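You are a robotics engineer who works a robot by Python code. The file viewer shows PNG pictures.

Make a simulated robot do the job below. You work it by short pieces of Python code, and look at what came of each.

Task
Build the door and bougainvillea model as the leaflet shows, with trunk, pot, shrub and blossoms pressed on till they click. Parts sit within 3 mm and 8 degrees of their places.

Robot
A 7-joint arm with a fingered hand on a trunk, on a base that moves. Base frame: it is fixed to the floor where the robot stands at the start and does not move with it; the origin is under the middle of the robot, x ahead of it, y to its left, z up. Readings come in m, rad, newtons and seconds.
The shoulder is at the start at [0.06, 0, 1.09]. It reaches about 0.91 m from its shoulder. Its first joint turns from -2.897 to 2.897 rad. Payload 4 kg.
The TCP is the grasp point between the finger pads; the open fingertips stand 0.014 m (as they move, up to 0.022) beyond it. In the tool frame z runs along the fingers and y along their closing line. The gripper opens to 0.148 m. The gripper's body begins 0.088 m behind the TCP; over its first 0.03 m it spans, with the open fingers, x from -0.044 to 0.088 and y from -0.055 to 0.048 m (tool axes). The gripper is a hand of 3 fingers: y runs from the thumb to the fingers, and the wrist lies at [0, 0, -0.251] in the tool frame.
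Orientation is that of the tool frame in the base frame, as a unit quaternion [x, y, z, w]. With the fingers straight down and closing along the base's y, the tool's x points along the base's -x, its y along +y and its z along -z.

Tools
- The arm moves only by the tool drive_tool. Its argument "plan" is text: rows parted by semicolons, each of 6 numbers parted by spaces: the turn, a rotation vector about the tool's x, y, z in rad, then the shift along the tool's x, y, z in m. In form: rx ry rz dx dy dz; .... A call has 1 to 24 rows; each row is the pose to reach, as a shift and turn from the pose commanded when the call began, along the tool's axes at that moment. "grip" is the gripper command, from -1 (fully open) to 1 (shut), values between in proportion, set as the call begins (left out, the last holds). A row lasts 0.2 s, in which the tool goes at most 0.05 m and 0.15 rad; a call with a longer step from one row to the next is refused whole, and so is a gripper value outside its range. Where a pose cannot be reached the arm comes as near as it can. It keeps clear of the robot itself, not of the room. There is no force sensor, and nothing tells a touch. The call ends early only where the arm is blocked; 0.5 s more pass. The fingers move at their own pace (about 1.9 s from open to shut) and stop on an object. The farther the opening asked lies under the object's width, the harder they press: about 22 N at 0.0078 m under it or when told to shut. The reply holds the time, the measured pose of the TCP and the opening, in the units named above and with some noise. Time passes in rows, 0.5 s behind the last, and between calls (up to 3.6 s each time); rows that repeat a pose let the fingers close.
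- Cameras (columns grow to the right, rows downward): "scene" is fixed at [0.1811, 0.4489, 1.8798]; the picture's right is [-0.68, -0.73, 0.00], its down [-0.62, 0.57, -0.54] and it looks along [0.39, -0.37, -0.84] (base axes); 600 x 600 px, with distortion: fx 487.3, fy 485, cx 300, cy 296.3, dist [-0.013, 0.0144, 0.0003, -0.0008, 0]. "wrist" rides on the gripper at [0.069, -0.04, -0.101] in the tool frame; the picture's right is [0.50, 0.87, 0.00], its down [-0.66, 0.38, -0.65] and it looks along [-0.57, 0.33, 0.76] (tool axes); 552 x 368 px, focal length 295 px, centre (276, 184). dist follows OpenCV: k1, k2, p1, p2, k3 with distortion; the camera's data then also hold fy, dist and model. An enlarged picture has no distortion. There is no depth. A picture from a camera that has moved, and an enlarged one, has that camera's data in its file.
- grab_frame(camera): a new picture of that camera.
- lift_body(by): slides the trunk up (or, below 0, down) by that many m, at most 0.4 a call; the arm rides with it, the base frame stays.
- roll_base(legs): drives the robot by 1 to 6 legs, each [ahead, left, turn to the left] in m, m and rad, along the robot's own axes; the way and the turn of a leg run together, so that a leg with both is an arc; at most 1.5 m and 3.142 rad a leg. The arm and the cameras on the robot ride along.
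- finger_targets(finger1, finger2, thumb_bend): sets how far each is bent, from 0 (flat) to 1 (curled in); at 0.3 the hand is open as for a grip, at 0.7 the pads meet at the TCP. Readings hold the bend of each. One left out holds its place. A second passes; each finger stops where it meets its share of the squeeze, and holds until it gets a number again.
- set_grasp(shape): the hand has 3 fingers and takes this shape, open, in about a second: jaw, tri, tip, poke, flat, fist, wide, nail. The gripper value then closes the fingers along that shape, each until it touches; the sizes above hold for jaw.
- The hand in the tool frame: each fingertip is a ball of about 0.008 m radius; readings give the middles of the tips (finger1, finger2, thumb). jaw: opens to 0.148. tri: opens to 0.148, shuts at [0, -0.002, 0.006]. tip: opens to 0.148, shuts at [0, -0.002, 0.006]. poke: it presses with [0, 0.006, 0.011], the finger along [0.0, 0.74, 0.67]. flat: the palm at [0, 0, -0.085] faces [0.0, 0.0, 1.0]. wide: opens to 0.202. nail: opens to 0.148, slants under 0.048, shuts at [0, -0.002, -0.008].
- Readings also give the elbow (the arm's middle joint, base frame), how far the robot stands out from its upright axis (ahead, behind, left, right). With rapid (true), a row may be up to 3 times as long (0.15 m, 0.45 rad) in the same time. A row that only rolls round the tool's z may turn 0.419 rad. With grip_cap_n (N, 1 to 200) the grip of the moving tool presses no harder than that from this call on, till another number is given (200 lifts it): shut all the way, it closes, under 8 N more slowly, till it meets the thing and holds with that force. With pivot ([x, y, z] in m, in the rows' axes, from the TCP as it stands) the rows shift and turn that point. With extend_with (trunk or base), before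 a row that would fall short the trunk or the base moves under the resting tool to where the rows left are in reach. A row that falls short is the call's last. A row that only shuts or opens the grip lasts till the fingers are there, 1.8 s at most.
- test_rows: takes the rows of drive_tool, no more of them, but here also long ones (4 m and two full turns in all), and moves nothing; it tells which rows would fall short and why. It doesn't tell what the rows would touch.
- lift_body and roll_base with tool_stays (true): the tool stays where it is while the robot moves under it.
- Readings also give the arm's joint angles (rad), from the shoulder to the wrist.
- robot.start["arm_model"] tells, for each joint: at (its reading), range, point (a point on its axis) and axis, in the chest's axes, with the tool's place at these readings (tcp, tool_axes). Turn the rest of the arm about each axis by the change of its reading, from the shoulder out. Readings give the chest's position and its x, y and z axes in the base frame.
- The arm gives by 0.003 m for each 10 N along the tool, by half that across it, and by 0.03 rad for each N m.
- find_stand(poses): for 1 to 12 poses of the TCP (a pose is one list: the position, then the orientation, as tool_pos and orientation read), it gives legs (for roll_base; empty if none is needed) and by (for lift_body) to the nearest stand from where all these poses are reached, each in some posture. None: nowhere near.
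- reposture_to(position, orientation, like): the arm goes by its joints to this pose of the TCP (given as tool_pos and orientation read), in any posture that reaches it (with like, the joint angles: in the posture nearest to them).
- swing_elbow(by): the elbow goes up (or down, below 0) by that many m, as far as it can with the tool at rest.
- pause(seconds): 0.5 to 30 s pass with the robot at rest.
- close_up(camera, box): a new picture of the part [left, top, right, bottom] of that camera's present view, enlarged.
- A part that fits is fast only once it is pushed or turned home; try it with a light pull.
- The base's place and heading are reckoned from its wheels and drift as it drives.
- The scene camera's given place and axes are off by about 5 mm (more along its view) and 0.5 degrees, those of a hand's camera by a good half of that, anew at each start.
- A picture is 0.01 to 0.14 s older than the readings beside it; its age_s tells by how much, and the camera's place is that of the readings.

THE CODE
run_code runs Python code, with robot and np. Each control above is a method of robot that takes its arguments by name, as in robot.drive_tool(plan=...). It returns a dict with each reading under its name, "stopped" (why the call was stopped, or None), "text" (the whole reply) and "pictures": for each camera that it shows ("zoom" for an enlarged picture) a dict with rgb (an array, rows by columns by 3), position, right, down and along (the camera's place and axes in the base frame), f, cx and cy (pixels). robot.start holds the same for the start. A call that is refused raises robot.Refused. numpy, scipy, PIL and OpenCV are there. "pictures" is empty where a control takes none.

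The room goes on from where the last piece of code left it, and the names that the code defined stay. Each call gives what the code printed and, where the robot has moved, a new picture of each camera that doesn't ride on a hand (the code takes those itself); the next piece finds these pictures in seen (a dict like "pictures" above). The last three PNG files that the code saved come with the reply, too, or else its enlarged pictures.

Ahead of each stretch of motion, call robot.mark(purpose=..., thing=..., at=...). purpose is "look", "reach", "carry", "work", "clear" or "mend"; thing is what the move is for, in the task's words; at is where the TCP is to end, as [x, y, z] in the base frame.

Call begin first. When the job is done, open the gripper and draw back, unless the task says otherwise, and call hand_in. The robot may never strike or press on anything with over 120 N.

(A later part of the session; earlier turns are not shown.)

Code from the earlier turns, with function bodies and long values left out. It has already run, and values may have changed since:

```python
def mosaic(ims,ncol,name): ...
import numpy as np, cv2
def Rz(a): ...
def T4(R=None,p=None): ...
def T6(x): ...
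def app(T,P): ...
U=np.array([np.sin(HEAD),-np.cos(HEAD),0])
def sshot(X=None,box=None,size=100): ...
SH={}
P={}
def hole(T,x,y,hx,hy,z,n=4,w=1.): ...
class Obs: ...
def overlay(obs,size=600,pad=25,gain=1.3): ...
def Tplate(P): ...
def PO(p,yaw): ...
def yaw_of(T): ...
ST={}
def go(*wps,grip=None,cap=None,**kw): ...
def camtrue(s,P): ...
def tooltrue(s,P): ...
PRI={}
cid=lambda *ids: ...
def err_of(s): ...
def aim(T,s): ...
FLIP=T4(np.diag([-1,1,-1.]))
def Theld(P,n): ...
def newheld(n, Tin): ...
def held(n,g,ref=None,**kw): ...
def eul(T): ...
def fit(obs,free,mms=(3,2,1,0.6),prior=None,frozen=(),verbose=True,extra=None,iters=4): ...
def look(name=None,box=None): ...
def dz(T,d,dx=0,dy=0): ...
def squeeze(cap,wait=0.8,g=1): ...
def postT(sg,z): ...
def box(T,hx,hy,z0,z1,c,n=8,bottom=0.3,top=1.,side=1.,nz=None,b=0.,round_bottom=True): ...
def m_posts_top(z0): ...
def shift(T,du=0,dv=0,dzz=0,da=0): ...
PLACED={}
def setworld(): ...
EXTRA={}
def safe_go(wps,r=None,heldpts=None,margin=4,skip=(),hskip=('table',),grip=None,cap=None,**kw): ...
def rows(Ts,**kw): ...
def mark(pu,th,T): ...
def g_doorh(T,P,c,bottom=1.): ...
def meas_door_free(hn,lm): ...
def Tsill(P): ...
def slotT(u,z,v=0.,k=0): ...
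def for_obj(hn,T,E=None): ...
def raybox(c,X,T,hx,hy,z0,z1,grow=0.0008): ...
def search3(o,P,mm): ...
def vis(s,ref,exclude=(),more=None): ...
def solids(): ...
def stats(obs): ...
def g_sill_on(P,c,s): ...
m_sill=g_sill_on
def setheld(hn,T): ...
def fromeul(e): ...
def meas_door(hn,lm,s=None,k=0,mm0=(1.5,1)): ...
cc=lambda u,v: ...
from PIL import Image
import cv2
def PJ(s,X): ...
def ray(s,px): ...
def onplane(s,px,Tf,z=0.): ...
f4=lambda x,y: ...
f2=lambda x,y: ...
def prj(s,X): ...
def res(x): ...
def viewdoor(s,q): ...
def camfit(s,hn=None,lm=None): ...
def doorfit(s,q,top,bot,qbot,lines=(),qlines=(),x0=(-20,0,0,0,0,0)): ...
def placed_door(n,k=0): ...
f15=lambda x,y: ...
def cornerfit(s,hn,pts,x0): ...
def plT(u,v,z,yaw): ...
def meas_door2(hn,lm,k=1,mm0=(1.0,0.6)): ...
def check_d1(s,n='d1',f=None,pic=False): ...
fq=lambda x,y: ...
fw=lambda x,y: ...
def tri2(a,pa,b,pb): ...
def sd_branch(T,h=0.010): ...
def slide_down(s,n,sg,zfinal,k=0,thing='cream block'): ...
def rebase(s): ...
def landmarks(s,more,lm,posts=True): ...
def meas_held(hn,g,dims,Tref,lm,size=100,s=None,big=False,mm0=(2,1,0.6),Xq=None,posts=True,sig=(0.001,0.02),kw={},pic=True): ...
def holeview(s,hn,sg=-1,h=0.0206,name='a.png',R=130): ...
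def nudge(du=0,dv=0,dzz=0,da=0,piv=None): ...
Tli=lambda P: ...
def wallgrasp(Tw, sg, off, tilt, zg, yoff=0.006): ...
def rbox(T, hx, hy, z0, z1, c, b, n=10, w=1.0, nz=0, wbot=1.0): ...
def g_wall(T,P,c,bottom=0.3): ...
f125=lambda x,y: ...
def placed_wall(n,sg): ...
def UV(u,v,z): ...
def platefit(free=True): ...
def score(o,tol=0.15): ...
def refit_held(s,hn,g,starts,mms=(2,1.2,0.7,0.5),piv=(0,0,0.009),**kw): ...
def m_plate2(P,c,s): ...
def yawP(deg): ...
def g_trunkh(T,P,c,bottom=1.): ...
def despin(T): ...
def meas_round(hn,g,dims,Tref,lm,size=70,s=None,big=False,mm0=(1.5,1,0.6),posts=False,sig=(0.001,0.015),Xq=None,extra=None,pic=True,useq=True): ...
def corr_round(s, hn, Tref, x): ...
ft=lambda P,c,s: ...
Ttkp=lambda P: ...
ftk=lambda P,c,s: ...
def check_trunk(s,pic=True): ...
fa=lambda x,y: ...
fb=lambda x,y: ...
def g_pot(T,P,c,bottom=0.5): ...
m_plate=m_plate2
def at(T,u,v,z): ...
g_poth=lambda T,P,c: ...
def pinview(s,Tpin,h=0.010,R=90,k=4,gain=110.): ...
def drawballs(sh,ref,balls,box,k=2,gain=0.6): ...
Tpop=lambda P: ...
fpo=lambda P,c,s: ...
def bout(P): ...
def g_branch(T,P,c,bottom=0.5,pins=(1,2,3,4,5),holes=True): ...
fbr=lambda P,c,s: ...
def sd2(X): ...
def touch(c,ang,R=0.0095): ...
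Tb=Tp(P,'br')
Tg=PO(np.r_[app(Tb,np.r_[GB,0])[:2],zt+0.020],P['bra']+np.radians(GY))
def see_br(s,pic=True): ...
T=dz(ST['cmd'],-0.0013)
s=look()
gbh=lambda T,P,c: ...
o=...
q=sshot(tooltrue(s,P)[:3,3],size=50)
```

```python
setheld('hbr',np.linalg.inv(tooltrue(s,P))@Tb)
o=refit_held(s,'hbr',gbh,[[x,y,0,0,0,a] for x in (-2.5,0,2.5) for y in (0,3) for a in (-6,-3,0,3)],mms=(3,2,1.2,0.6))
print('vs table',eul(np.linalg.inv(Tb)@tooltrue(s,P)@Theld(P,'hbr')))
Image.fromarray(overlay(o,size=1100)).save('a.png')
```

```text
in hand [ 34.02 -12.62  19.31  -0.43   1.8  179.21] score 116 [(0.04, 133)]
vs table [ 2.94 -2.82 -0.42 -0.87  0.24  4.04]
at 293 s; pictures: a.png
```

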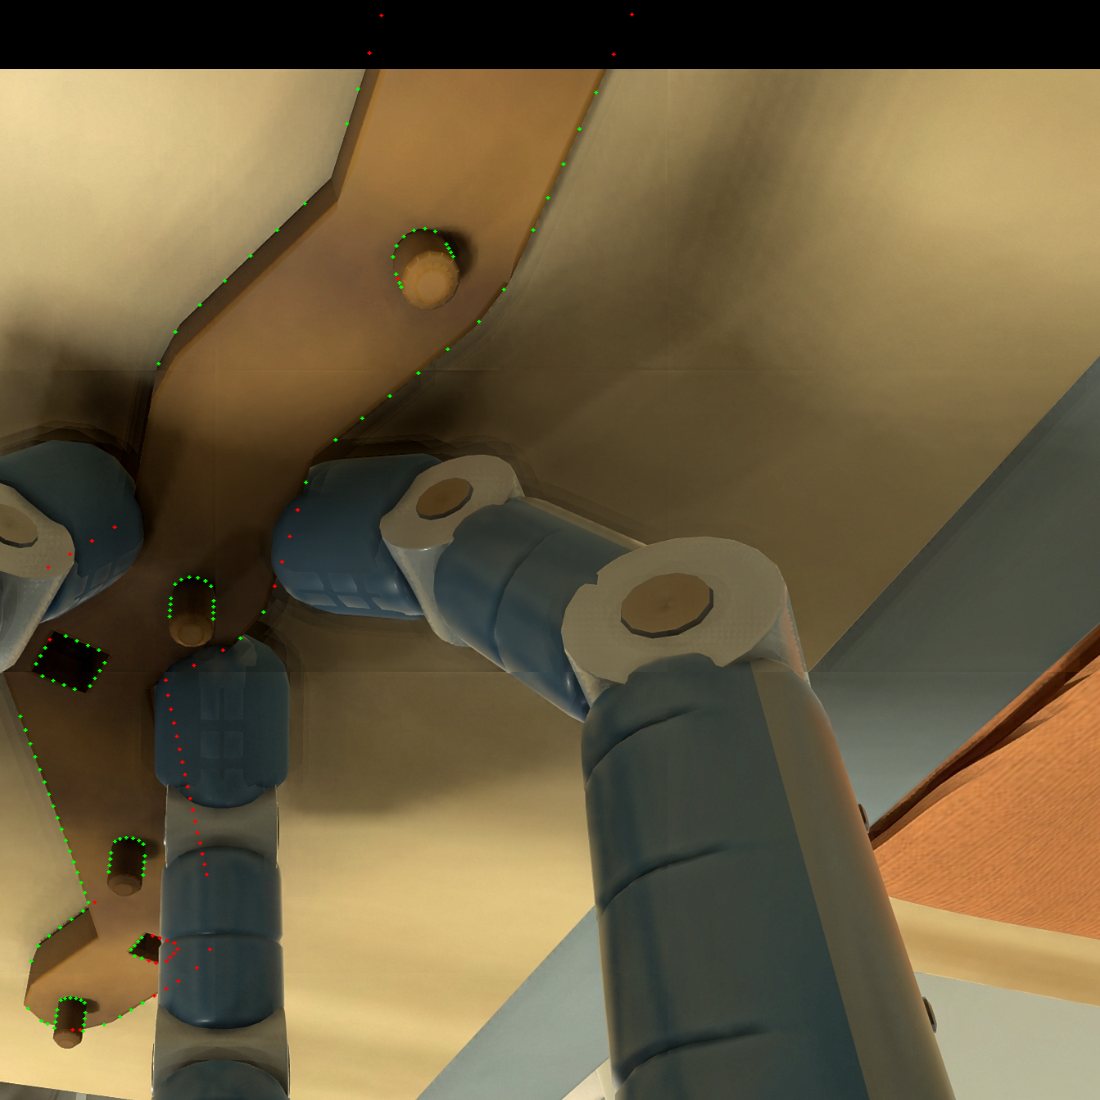

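```python
Th0=Theld(P,'hbr').copy()
T=dz(ST['cmd'],0.024);mark('carry','branch',T);rows([dz(ST['cmd'],0.004),dz(ST['cmd'],0.012),dz(ST['cmd'],0.020),T])
s=look();print(s['tips'])
o=refit_held(s,'hbr',gbh,[[0,0,z,rx,ry,0] for z in (0,2) for rx in (-3,0,3) for ry in (-2,0,2)],mms=(3,2,1.2,0.6))
print('change',eul(np.linalg.inv(Th0)@Theld(P,'hbr')),'vs table',eul(np.linalg.inv(Tb)@tooltrue(s,P)@Theld(P,'hbr')))
q=sshot(tooltrue(s,P)[:3,3],size=84)
mosaic([overlay(o,size=800),cv2.resize(np.clip((q['rgb']/170.)**0.6*255,0,255).astype(np.uint8),(800,800),interpolation=cv2.INTER_CUBIC)],2,'m.png')
```

```text
t 293.8 pos [0.836, -0.4857, 0.9058] w 0.0238 q [0.476, 1.23, -1.047, 0.883, 0.974, 1.421, 0.602] chest z 1.0917 stopped None
[[ 0.0143  0.0094  0.0055]
 [-0.0149  0.0077  0.0046]
 [ 0.0007 -0.0208  0.0062]]
in hand [ 33.94 -13.06  20.23  -1.47   2.7  179.44] score 99 [(0.05, 119)]
change [-0.07  0.46 -0.91 -0.57  0.67 -0.25] vs table [ 1.84 -1.85 20.89 -1.44  0.78  3.77]
at 294 s; pictures: scene, m.png
```

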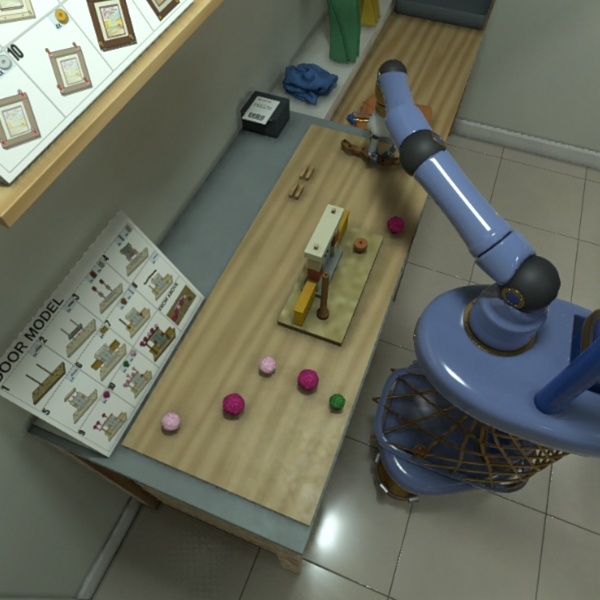

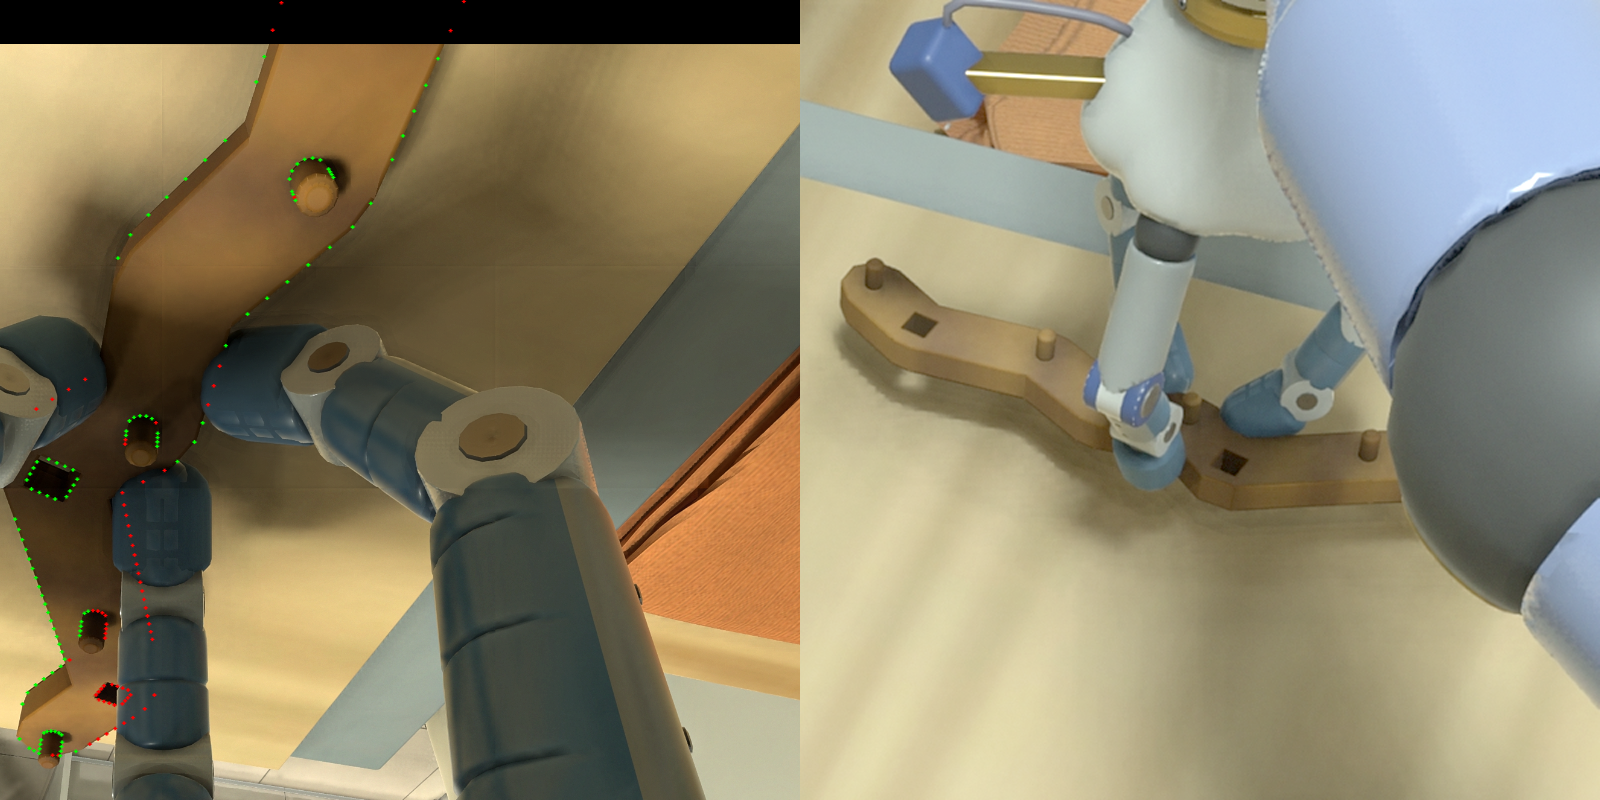

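```python
s1=s
hp=['hbr_%d'%i for i in range(6)]
def fit_h(s,mms=(1.5,1,0.6)):
    o=Obs(vis(s,s),held('hbr',gbh));fit([o],hp,mms=mms,verbose=False,prior={n:(P[n],0.005 if i<3 else 0.1) for i,n in enumerate(hp)});print('in hand',eul(Theld(P,'hbr')@FLIP),stats([o]),score(o));return o
o=fit_h(s1,(2.5,2,1.5,1,0.6));Th1=Theld(P,'hbr').copy()
ST['r']=robot.pause(seconds=1.0);s=look();print(s['tips'],ST['r']['t'])
o=fit_h(s,(2.5,2,1.5,1,0.6));print('change',eul(np.linalg.inv(Th1)@Theld(P,'hbr')))
d=np.abs(s['rgb'].astype(float)-s1['rgb']).mean(2)
mosaic([overlay([o],size=800),cv2.resize(np.repeat(np.clip(d[:1200,600:1800]*6,0,255)[...,None],3,2).astype(np.uint8),(800,800))],2,'m.png')
```

```text
in hand [ 33.94 -13.05  20.23  -1.48   2.7  179.44] [(0.04, 119)] 99
[[ 0.0148  0.0076  0.0052]
 [-0.0149  0.0077  0.0046]
 [ 0.0007 -0.0208  0.0062]] 294.8
in hand [ 33.82 -13.35  20.81  -2.75   2.6  179.11] [(0.05, 117)] 91
change [-0.1   0.32 -0.58  0.06  0.81  0.33]
at 295 s; pictures: scene, m.png
```

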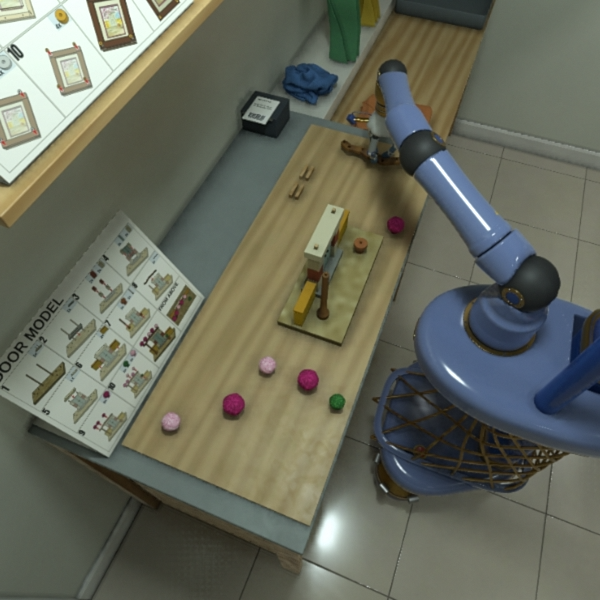

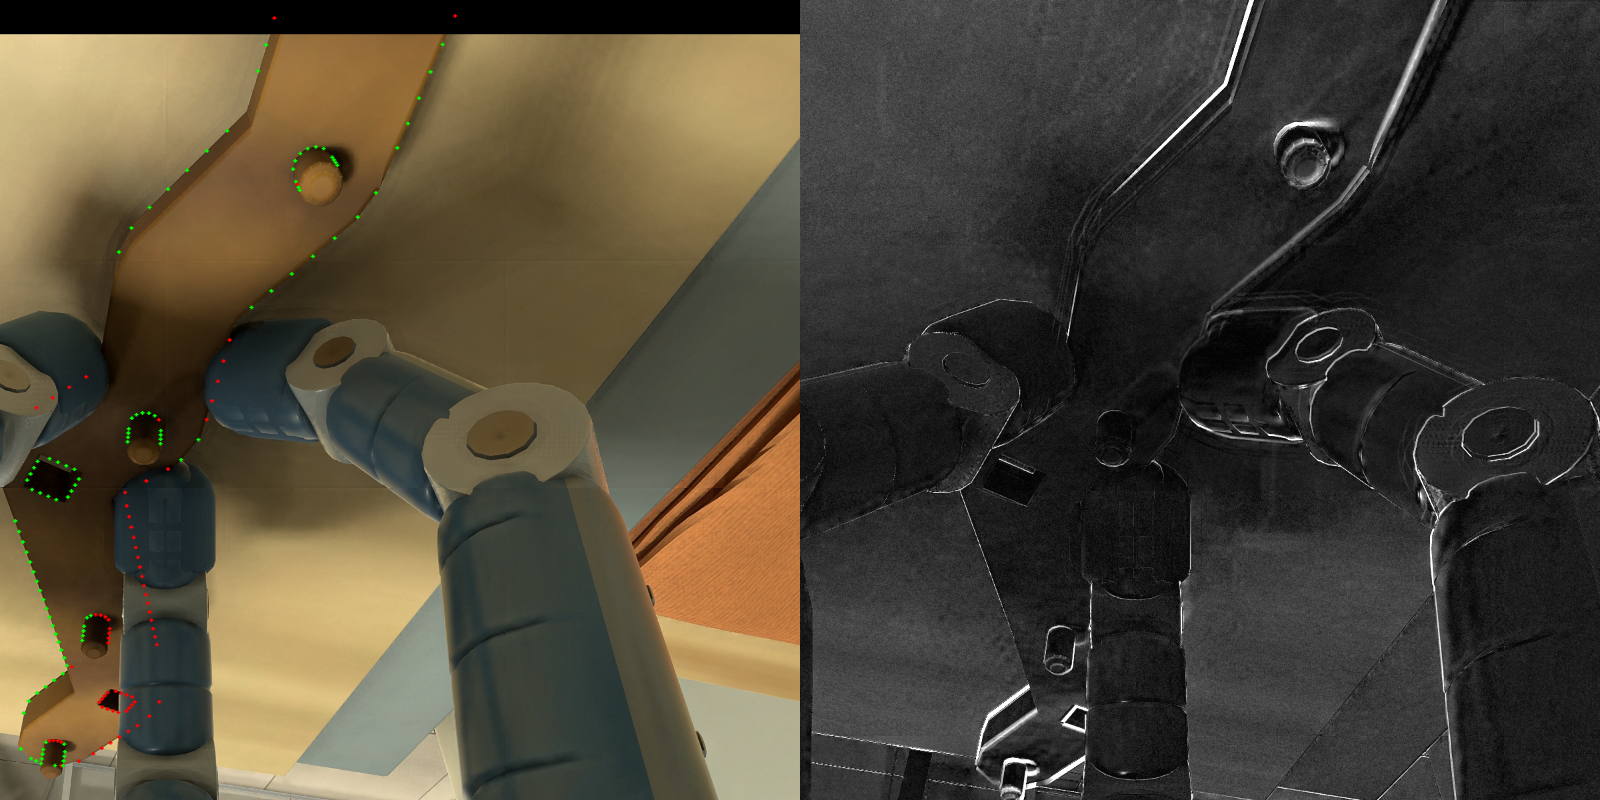

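```python
o=refit_held(s,'hbr',gbh,[[0,0,z,rx,ry,a] for z in (0,) for rx in (-2,0,2) for ry in (-1,0,1) for a in (-0.7,0,0.7)],mms=(2,1.2,0.6))
print('vs table',eul(np.linalg.inv(Tb)@tooltrue(s,P)@Theld(P,'hbr')))
for p in [(-17,-15),(-46,-17),(-39,3)]: print((app(Theld(P,'hbr'),np.r_[np.array(p)/1000,0.0103])*1000).round(1),(app(Th0,np.r_[np.array(p)/1000,0.0103])*1000).round(1))
Image.fromarray(overlay(o,size=1100)).save('a.png')
```

```text
in hand [ 33.82 -13.35  20.82  -2.75   2.6  179.11] score 92 [(0.05, 117)]
vs table [ 1.85 -1.39 20.13 -1.39  1.58  4.09]
[17.4  1.6  9.6] [17.3  2.4  8.6]
[-11.6   4.    8.6] [-11.7   4.8   8.4]
[ -4.9 -16.1   9.4] [ -5.  -15.3   8.9]
at 295 s; pictures: a.png
```

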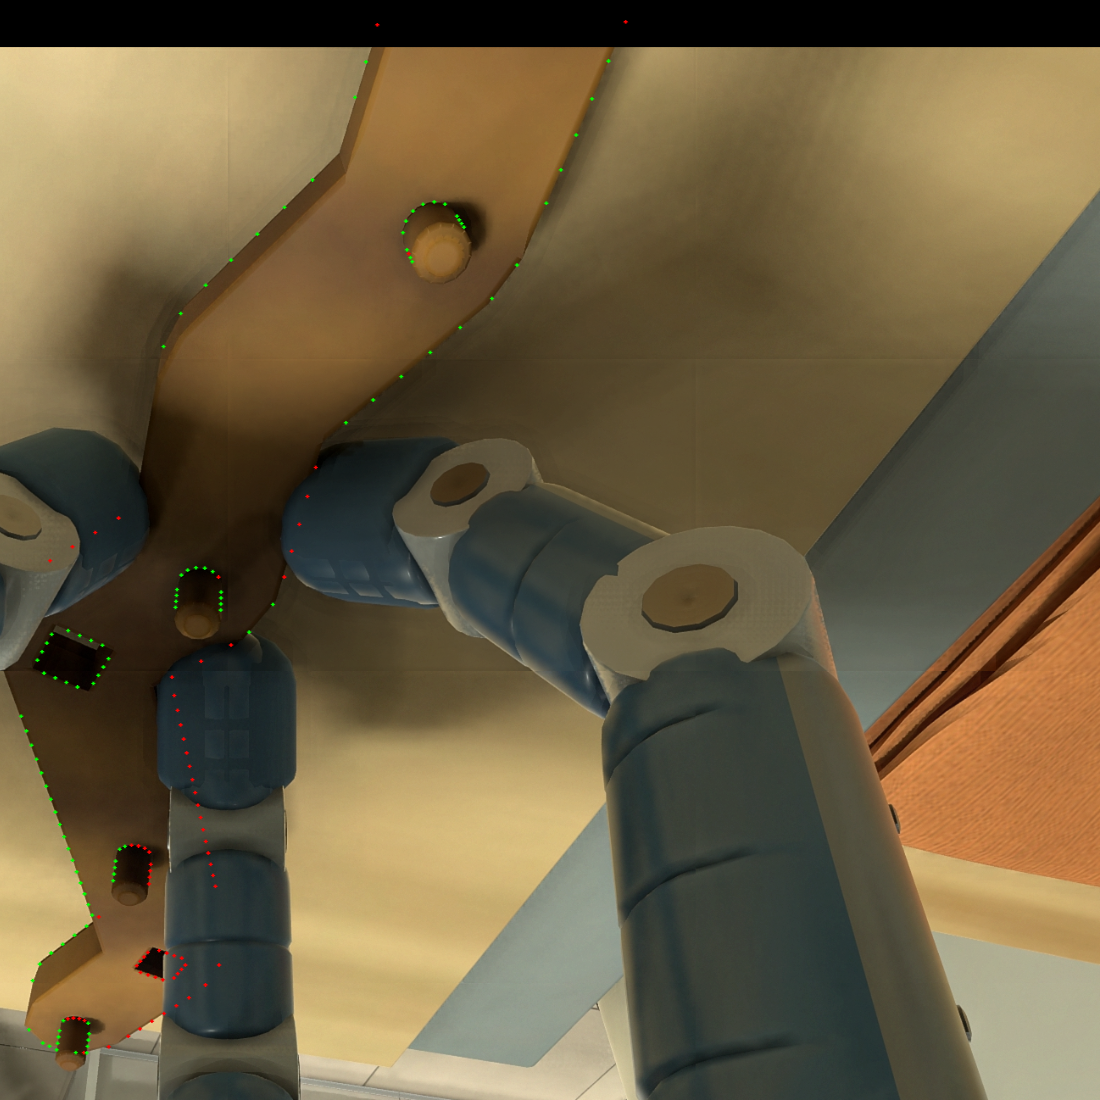

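```python
def slipinfo(): print('contact z',[round(float(app(Theld(P,'hbr'),np.r_[np.array(p)/1000,0.0103])[2]*1000),2) for p in [(-17,-15),(-46,-17),(-39,3)]])
slipinfo()
for k in range(2):
    Th1=Theld(P,'hbr').copy();ST['r']=robot.pause(seconds=1.0);s=look();print(s['tips'].tolist(),ST['r']['t'])
    o=refit_held(s,'hbr',gbh,[[0,0,0,0,ry,a] for ry in (-1,0,1) for a in (-0.5,0.5)],mms=(2,1.2,0.6));print('change',eul(np.linalg.inv(Th1)@Theld(P,'hbr')));slipinfo()
Image.fromarray(overlay(o,size=900)).save('a.png')
```

```text
contact z [9.57, 8.62, 9.41]
[[0.0148, 0.0076, 0.0052], [-0.0149, 0.0077, 0.0046], [0.0007, -0.0208, 0.0062]] 295.8
in hand [ 33.82 -13.36  20.82  -2.78   2.62 179.11] score 93 [(0.04, 117)]
change [ 0.    0.01 -0.   -0.02  0.02  0.01]
contact z [9.57, 8.6, 9.4]
[[0.0148, 0.0076, 0.0052], [-0.0149, 0.0077, 0.0046], [0.0007, -0.0208, 0.0062]] 296.8
in hand [ 33.82 -13.36  20.81  -2.77   2.64 179.1 ] score 95 [(0.04, 117)]
change [ 0.    0.    0.01 -0.01 -0.01  0.  ]
contact z [9.55, 8.59, 9.39]
at 297 s; pictures: scene, a.png
```

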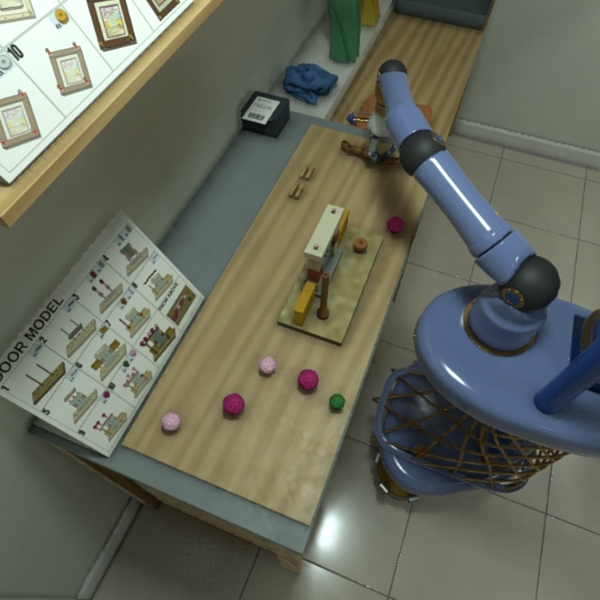

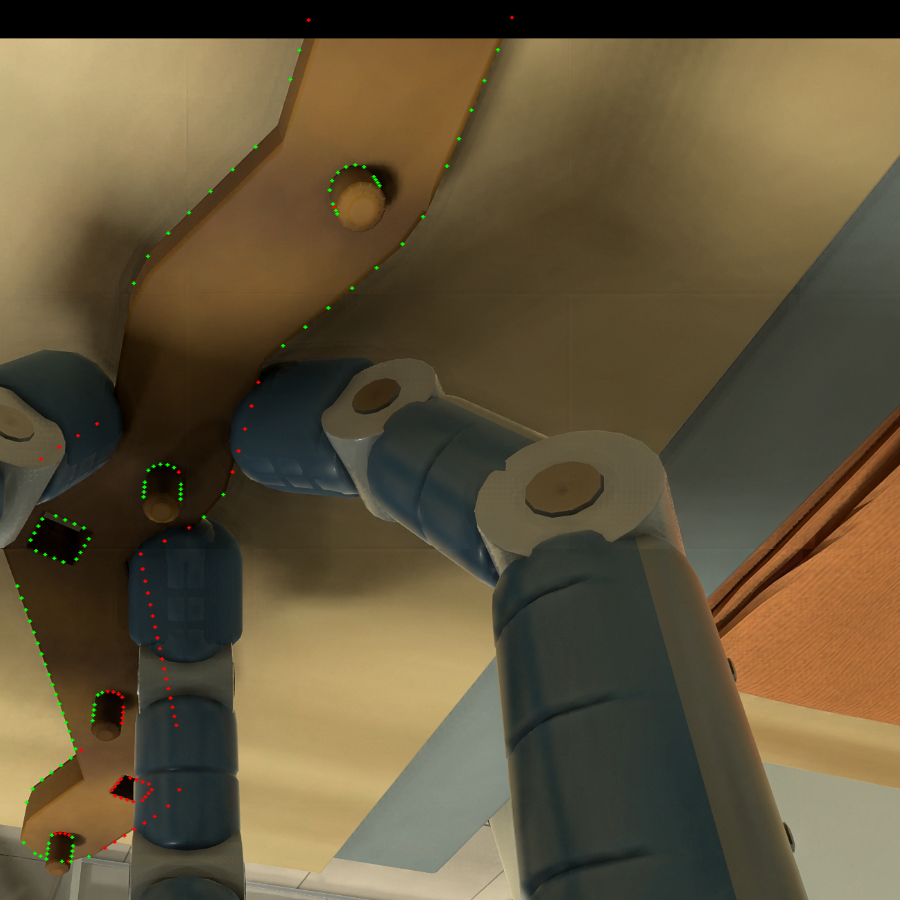

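```python
EXTRA['branch']=None;setworld()
B=bout(P);pts=np.vstack([np.c_[B,np.zeros(28)],np.c_[B,np.full(28,0.010)],np.c_[(B+np.roll(B,-1,0))/2,np.zeros(28)]]);hpts=app(Theld(P,'hbr'),pts)
Tl=Tplate(P);Tov=lambda h:Tl@T4(None,[0,0,P['ph']+h])
E0=fromeul([0,0,1.0,0,0,0])
Tend=for_obj('hbr',Tov(0.014),E0)
T0=ST['cmd']
Wa=PO(T0[:3,3]-U*0.03+[0,0,0.09],yaw_of(T0)-np.radians(8))
Wb=PO(np.r_[(Tend[:3,3]+U*0.27)[:2],Tend[2,3]+0.025],yawP(-55))
Wc=shift(Tend,0.05,0,0.028,np.radians(5))
print(np.degrees(yaw_of(Tend)-P['pla']),eul(np.linalg.inv(PO(Tend[:3,3],yaw_of(Tend)))@Tend))
mark('carry','branch',Tend);safe_go([Wa,Wb,Wc,Tend],heldpts=hpts,margin=8,vmax=0.036,wmax=0.10,acc=0.012)
s=look();print(s['tips'].tolist());Th1=Theld(P,'hbr').copy()
o=refit_held(s,'hbr',gbh,[[0,0,0,0,ry,a] for ry in (-1,0,1) for a in (-0.5,0.5)],mms=(2,1.2,0.6));print('change',eul(np.linalg.inv(Th1)@Theld(P,'hbr')));slipinfo()
q=sshot(app(Tov(0.014),np.array([-0.03,-0.01,0])),size=130)
mosaic([cv2.resize(np.clip((s['rgb'][:,368:1840]/200.)**0.7*255,0,255).astype(np.uint8),(900,900),interpolation=cv2.INTER_AREA),cv2.resize(q['rgb'],(900,900),interpolation=cv2.INTER_CUBIC)],2,'m.png')
```

```text
-90.83002875741994 [0.   0.   0.   1.7  1.76 0.03]
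clear [(15.8, 'postL', 'held', 1.0), (15.9, 'postR', 'held', 1.0), (16.3, 'trunkpin', 'held', 1.0), (23.2, 'table', 'f1d', 0.0)]
t 301.1 pos [0.6245, -0.0509, 1.0925] w 0.0249 q [-1.079, 1.019, -1.862, 1.749, 0.97, 1.67, 2.37] chest z 1.0902 stopped None
[[0.0148, 0.0076, 0.0052], [-0.0149, 0.0077, 0.0046], [0.0007, -0.0208, 0.0062]]
in hand [ 34.12 -13.63  20.18  -1.41   3.37 178.53] score 93 [(0.05, 118)]
change [ 0.28  0.25  0.64 -0.49 -0.87  0.56]
contact z [9.05, 8.5, 9.37]
at 301 s; pictures: scene, m.png
```

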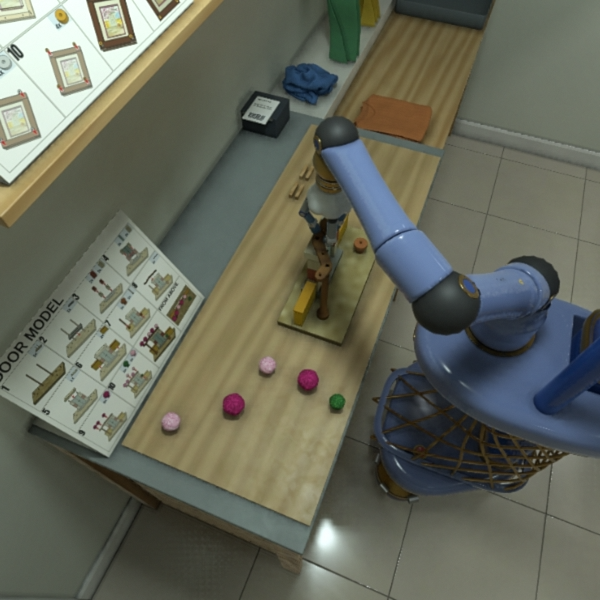

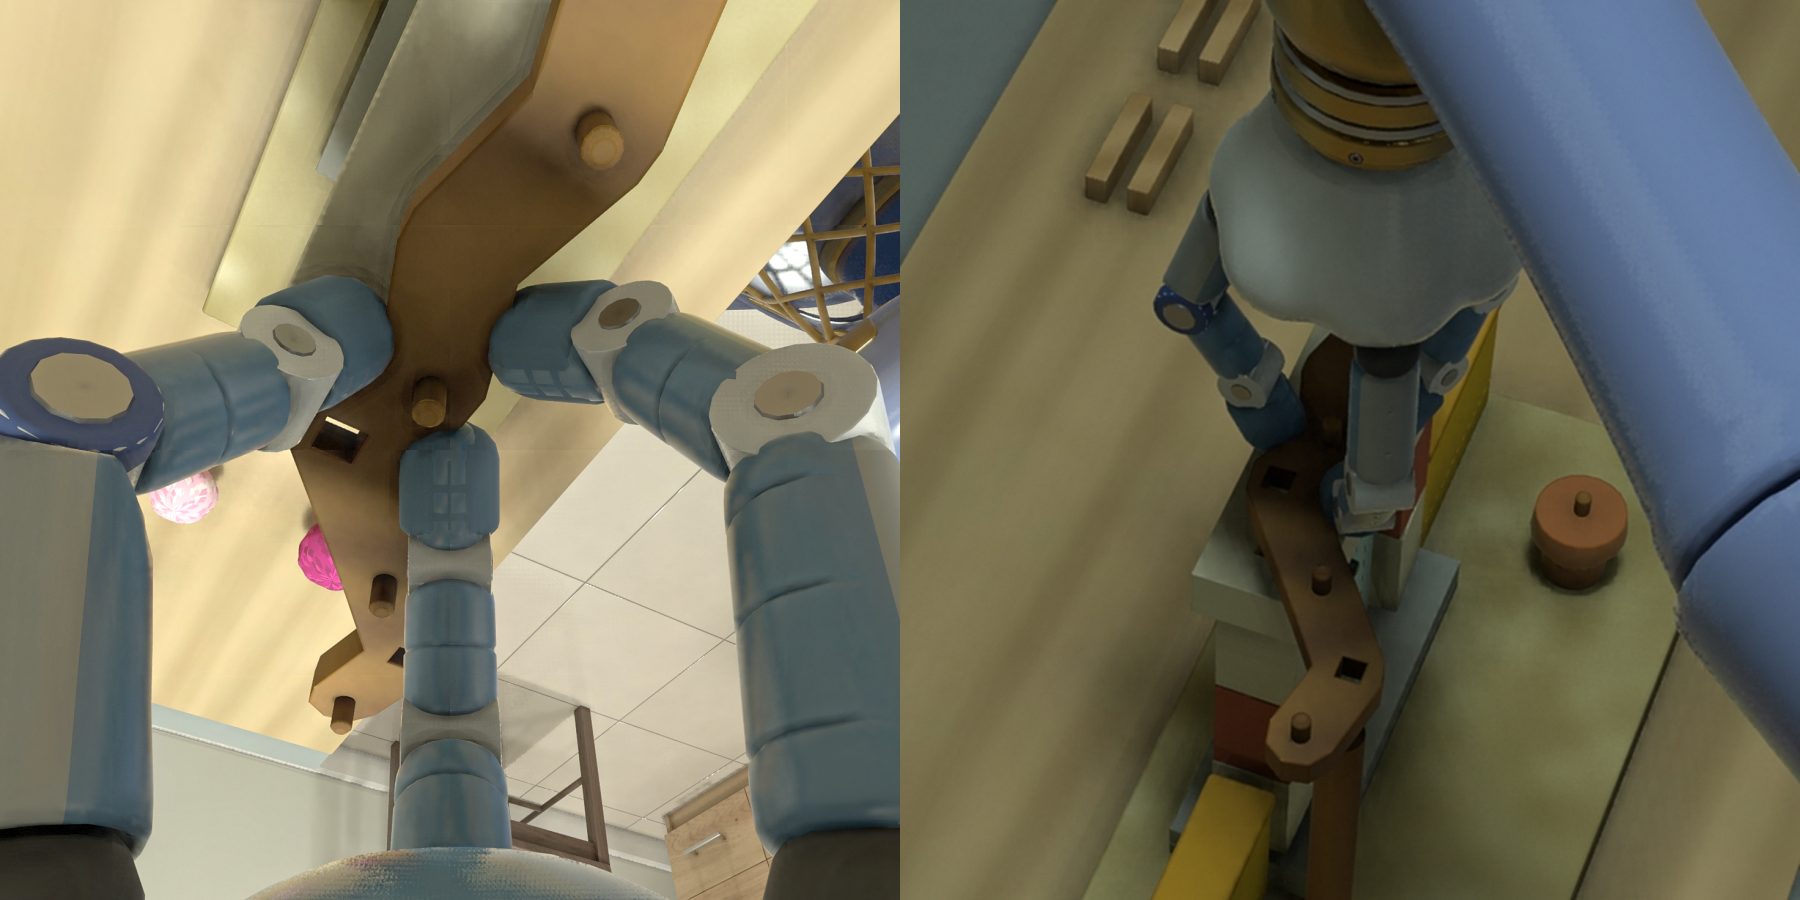

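```python
sH=s
names=list(SH.keys());i0=names.index('w91')
for n in names[i0:]:
    w=SH[n]
    if w.get('cam')!='wrist': print(n,'scene');continue
    out=[]
    for sh in [w]+([w['q']] if 'q' in w else []):
        for sg in(-1,1):
            p,z=prj(sh,postT(sg,P['ph'])[:3,3]);H,W=sh['rgb'].shape[:2]
            ok=z>0 and 0<p[0]<W and 0<p[1]<H and not (sh is w and w['mask'][int(p[1]/2),int(p[0]/2)])
            out.append('%d'%ok)
    if '1' in out: print(n,out,np.round(app(np.linalg.inv(Tplate(P)),tooltrue(w,P)[:3,3])*1000))
print(PLACED['lintel'],[k for k in P if k.startswith('l')])
```

```text
w92 ['1', '0'] [-58.  -3. 220.]
w93 ['1', '0'] [-59.  -1. 215.]
w94 ['1', '0'] [-60.  -1. 215.]
w95 ['1', '0'] [-61.  -1. 211.]
w104 ['1', '1', '1', '1'] [  1.  11. 207.]
w105 ['1', '1', '1', '1'] [ -0.  11. 198.]
w106 ['1', '1', '1', '1'] [  1.  12. 197.]
w107 ['1', '1', '1', '1'] [ -0.  11. 198.]
w108 ['1', '1', '1', '1'] [ -0.  11. 194.]
w109 ['1', '1', '1', '1'] [  0.  11. 168.]
w110 ['1', '1'] [  1.  13. 167.]
w127 ['0', '0', '1', '1'] [137.  -8.  73.]
w128 ['0', '0', '1', '1'] [137. -10.  69.]
w129 ['0', '0', '1', '1'] [137. -11.  67.]
w130 ['0', '0', '1', '1'] [136. -11.  63.]
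w131 ['0', '0', '1', '1'] [137. -10.  54.]
(<function <lambda> at 0x7fe88b0af920>, <function <lambda> at 0x7fe88b0acea0>) ['lh', 'lhx', 'lhy', 'lix', 'liy', 'lia', 'lpz']
at 301 s; pictures: none, as the robot has not moved
```

```python
P.update(lpu=0.,lpv=0.,lpa=0.)
Tli=lambda P:Tplate(P)@T6(np.array([P['lpu'],P['lpv'],P['lpz'],0,0,P['lpa']]))
fli=lambda P,c,s:rbox(Tli(P),P['lhx'],P['lhy'],0,P['lh'],c,P['bvl'],n=14,wbot=0.3)
fpt=m_posts_top((0.1665,0.1665))
w=SH['w110'];qq=SH['w131']['q']
o=[Obs(vis(w,w,('lintel','postL','postR')),fli),Obs(vis(w,w,('lintel','postL','postR')),fpt),Obs(vis(qq,SH['w131'],('lintel','postL','postR')),fli),Obs(vis(qq,SH['w131'],('lintel','postL','postR')),fpt)]
for k in ('lpu','lpv'): PRI[k]=(0,0.001)
PRI['lpa']=(0,0.01)
fit(o[:2],cid(w['id'])+['lpu','lpv','lpa'],mms=(1.5,1,0.6),prior=PRI)
fit(o[2:],['lpu','lpv','lpa','lpz'],mms=(1.5,1,0.6),prior=PRI)
mosaic([overlay(o[:2],size=800),overlay(o[2:],size=800)],2,'m.png')
```

```text
cw110_0=0.74(0.04)  cw110_1=-1.11(0.03)  cw110_2=-0.02(0.10)  cw110_3=-0.20(1.65)  cw110_4=3.12(1.31)  cw110_5=0.77(0.48)  lpu=-0.94(0.11)  lpv=0.45(0.05)  lpa=-4.18(0.86)
med|res| mm, n: [(0.01, 40), (0.1, 119)]
lpu=-0.97(0.41)  lpv=0.00(0.14)  lpa=-0.91(1.12)  lpz=146.11(0.48)
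med|res| mm, n: [(0.02, 53), (0.09, 120)]
at 301 s; pictures: m.png
```

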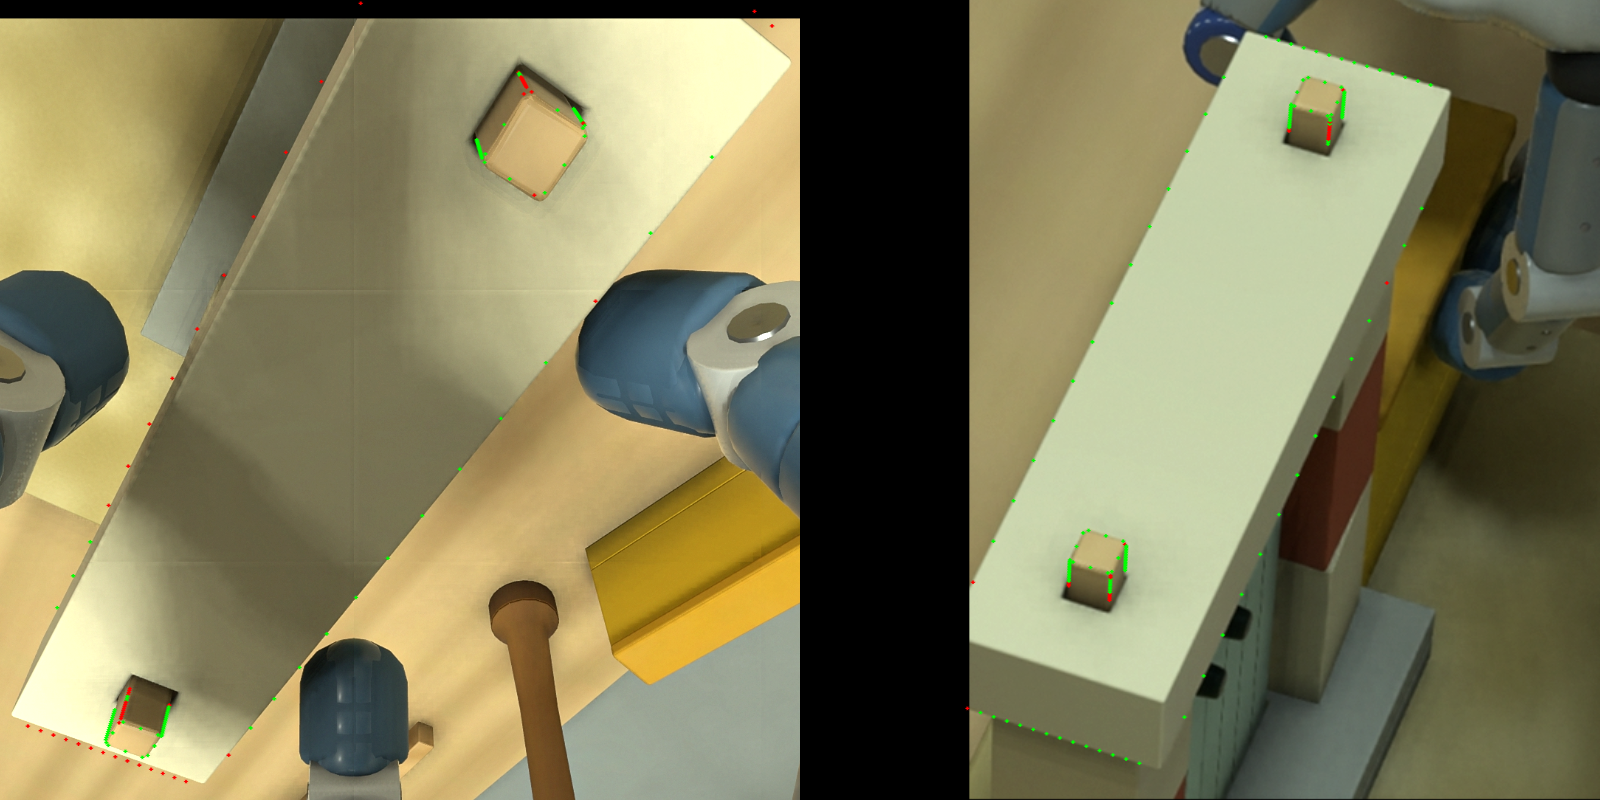

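```python
P.update(lpu=0.,lpv=0.,lpa=0.,lpz=0.1452)
def fli(P,c,s):
    T=Tli(P);return box(T,P['lhx'],P['lhy'],0,P['lh'],c,bottom=1.,n=12,nz=4,b=0.0004)
def flih(P,c,s):
    T=Tli(P);return hole(T,P['pd'],0,P['shw'],P['shw'],P['lh'])+hole(T,-P['pd'],0,P['shw'],P['shw'],P['lh'])
vw=vis(w,w,('lintel','postL','postR'));vq=vis(qq,SH['w131'],('lintel','postL','postR'))
o=[Obs(vw,fli),Obs(vw,fpt),Obs(vis(w,w,('lintel',)),flih),Obs(vq,fli),Obs(vq,fpt),Obs(vis(qq,SH['w131'],('lintel',)),flih)]
pr=dict(PRI);pr.update({k:(P[k],0.0003) for k in('lhx','lhy','lh','lpz')})
fit(o[:3],cid(w['id']),mms=(2,1.5,1),prior=pr)
fit(o,cid(w['id'])+['lpu','lpv','lpa','lpz','lhx','lhy','lh'],mms=(1.5,1,0.6),prior=pr)
mosaic([overlay(o[:3],size=800),overlay(o[3:],size=800)],2,'m.png')
```

```text
cw110_0=1.02(0.02)  cw110_1=-1.43(0.02)  cw110_2=-0.42(0.07)  cw110_3=5.09(1.02)  cw110_4=-5.48(0.82)  cw110_5=-2.04(0.31)
med|res| mm, n: [(0.05, 51), (0.08, 120), (0.03, 13)]
cw110_0=1.01(0.03)  cw110_1=-1.33(0.03)  cw110_2=0.06(0.09)  cw110_3=1.00(1.17)  cw110_4=-1.92(0.99)  cw110_5=-1.94(0.41)  lpu=0.20(0.08)  lpv=0.31(0.03)  lpa=0.52(0.43)  lpz=145.15(0.11)  lhx=74.95(0.05)  lhy=19.95(0.02)  lh=19.50(0.10)
med|res| mm, n: [(0.02, 51), (0.03, 117), (0.02, 8), (0.05, 78), (0.09, 120), (0.07, 8)]
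at 301 s; pictures: m.png
```

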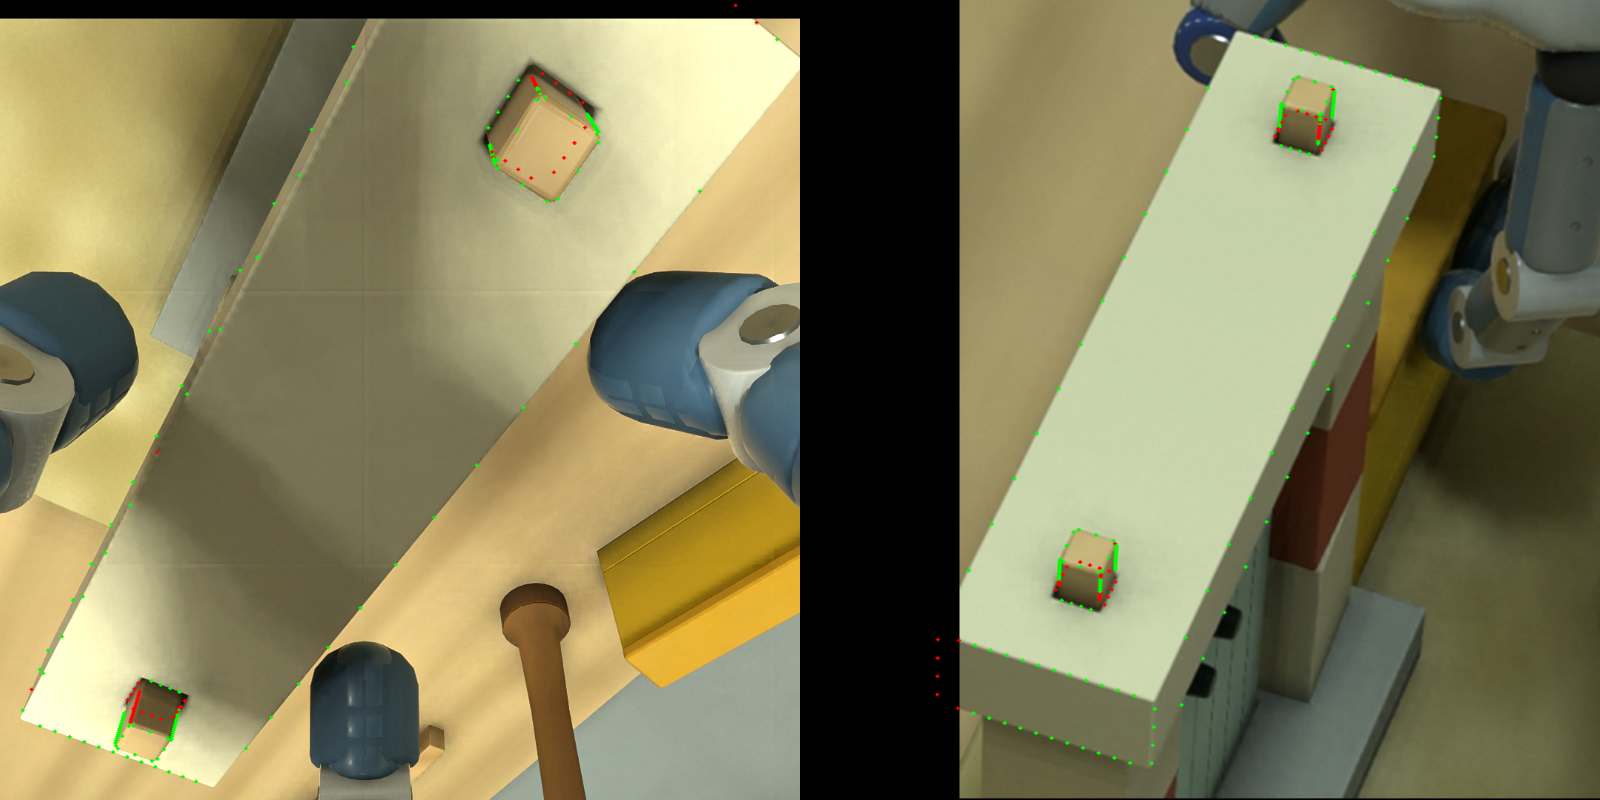

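```python
PLACED['lintel']=(Tli,fli)
BCn=np.array([[0.078,-0.008],[0.056,0],[0.016,-0.010],[-0.010,-0.002],[-0.036,-0.010],[-0.056,0],[-0.115,-0.044],[-0.142,-0.038]])
def brsolids(T):
    D={}
    for i,(a,b) in enumerate(zip(BCn[:-1],BCn[1:])):
        d=b-a;D['br%d'%i]=(T@T4(Rz(np.arctan2(d[1],d[0])),np.r_[(a+b)/2,0]),np.linalg.norm(d)/2+0.009,0.0115,0,0.0105)
    return D
def meas_br(s,Tref,big=False,pic=True,lm=('lintel','trunk'),size=90):
    Tn=lambda:tooltrue(s,P)@Theld(P,'hbr')
    q=sshot(app(Tn(),np.array([-0.05,-0.015,-0.01])),size=size);s['q']=q
    more=lambda:brsolids(Tn())
    ol=landmarks(s,more,list(lm),posts=False)
    oh=Obs(vis(s,s),held('hbr',gbh));oq=Obs(vis(q,s),held('hbr',gbh,ref=s))
    pr=dict(PRI);pr.update({n:(P[n],0.002 if i<3 else 0.03) for i,n in enumerate(hp)})
    fit([oh],hp,mms=(2,1.2,0.6),verbose=False,prior=pr)
    fit(ol,cid(s['id']),mms=(6,4,2.5,1.5,0.8) if big else (3,1.5,0.8),prior=PRI,verbose=False);a=eul(np.linalg.inv(Tref)@Tn())
    fit(ol+[oh,oq],hp+cid(s['id']),mms=(3,2,1.3,0.8,0.5) if big else (1.5,0.8,0.5),prior=pr,verbose=False)
    s['off']=np.linalg.inv(Tref)@Tn()
    print('wrist',a,'both',eul(s['off']),'\n  in hand',eul(Theld(P,'hbr')@FLIP),'err',eul(err_of(s)),stats(ol+[oh,oq]))
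    for nm,h in(('R',[P['pd'],0,0]),('L',[-P['pd'],0,0]),('T',[P['brtx'],P['brty'],0])):
        tg=np.array(h) if nm!='T' else np.r_[app(np.linalg.inv(Tplate(P)),app(Ttkp(P),np.array([0,0,0.17])))[:2],0]
        print(' hole',nm,((app(s['off'],np.array(h))-tg)*1000).round(2),end='')
    print()
    ql=[Obs(vis(q,s,('lintel',),more),fli),Obs(vis(q,s,('trunk','trunkb'),more),ftk)]
    fit(ql,['dummy'],mms=(0.8,),prior={'dummy':(0,1)},verbose=False) if P.setdefault('dummy',0.)==0 else None
    if pic: mosaic([overlay([oh]+ol,size=900),overlay([oq]+ql[:1],size=900)],2,'m.png')
    return s
s=meas_br(sH,Tov(0),big=True)
```

```text
wrist [ 0.77  0.19 14.62 -0.15 -0.98  0.73] both [ 0.28  0.22 14.94 -0.17 -1.21  0.8 ] 
  in hand [ 34.12 -13.65  20.13  -1.34   3.42 178.52] err [-0.04  0.3   1.01  0.37  0.28 -0.23] [(0.06, 28), (0.51, 11), (0.09, 11), (0.05, 117), (0.15, 126)]
 hole R [ 0.26  1.   16.12] hole L [ 0.3  -0.57 13.77] hole T [ 1.21 -1.03 12.66]
at 301 s; pictures: m.png
```

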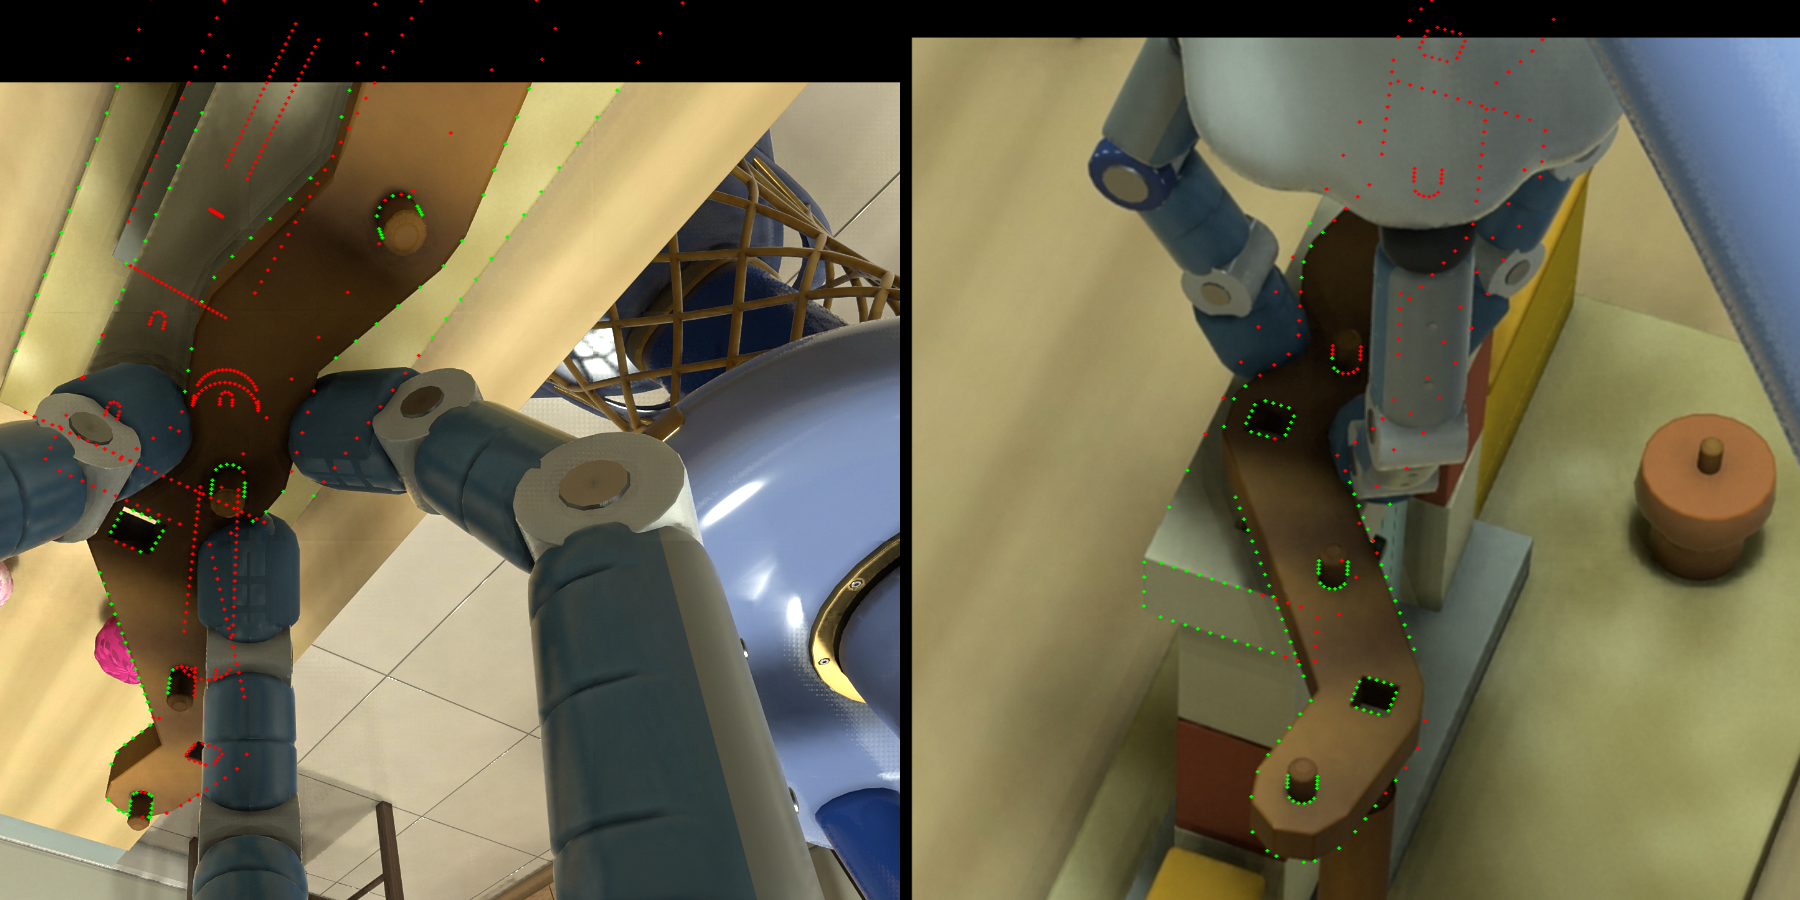

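```python
print({k:round(P[k]*1000,2) for k in ['plhx','plhy','plo','plh','shx','shy','sh','ssx','ssy','ssz','ssa','bvl','bvs']})
def ptsview(s,Xs,box,k=3,gain=200.):
    x0,y0,x1,y1=box;im=cv2.resize(np.clip((s['rgb'][y0:y1,x0:x1]/gain)**0.7*255,0,255).astype(np.uint8),None,fx=k,fy=k,interpolation=cv2.INTER_CUBIC)
    for X in Xs:
        p,z=prj(s,X)
        for a in p[z>0]: cv2.circle(im,(int((a[0]-x0+.5)*k),int((a[1]-y0+.5)*k)),2,(255,0,0),-1)
    return im
c=camtrue(s,P)[:3,3]
Xs=[np.vstack([l[0][l[2]] for l in f(P,c,s)]) for f in (m_plate,m_sill,fli)]
Image.fromarray(ptsview(s,Xs,(650,0,1150,600),k=2)).save('a.png')
```

```text
{'plhx': np.float64(169.42), 'plhy': np.float64(79.46), 'plo': np.float64(-30.47), 'plh': np.float64(21.48), 'shx': np.float64(74.77), 'shy': np.float64(27.87), 'sh': np.float64(15.56), 'ssx': -0.58, 'ssy': -0.59, 'ssz': np.float64(0.93), 'ssa': -0.8, 'bvl': np.float64(1.05), 'bvs': np.float64(0.13)}
at 301 s; pictures: a.png
```

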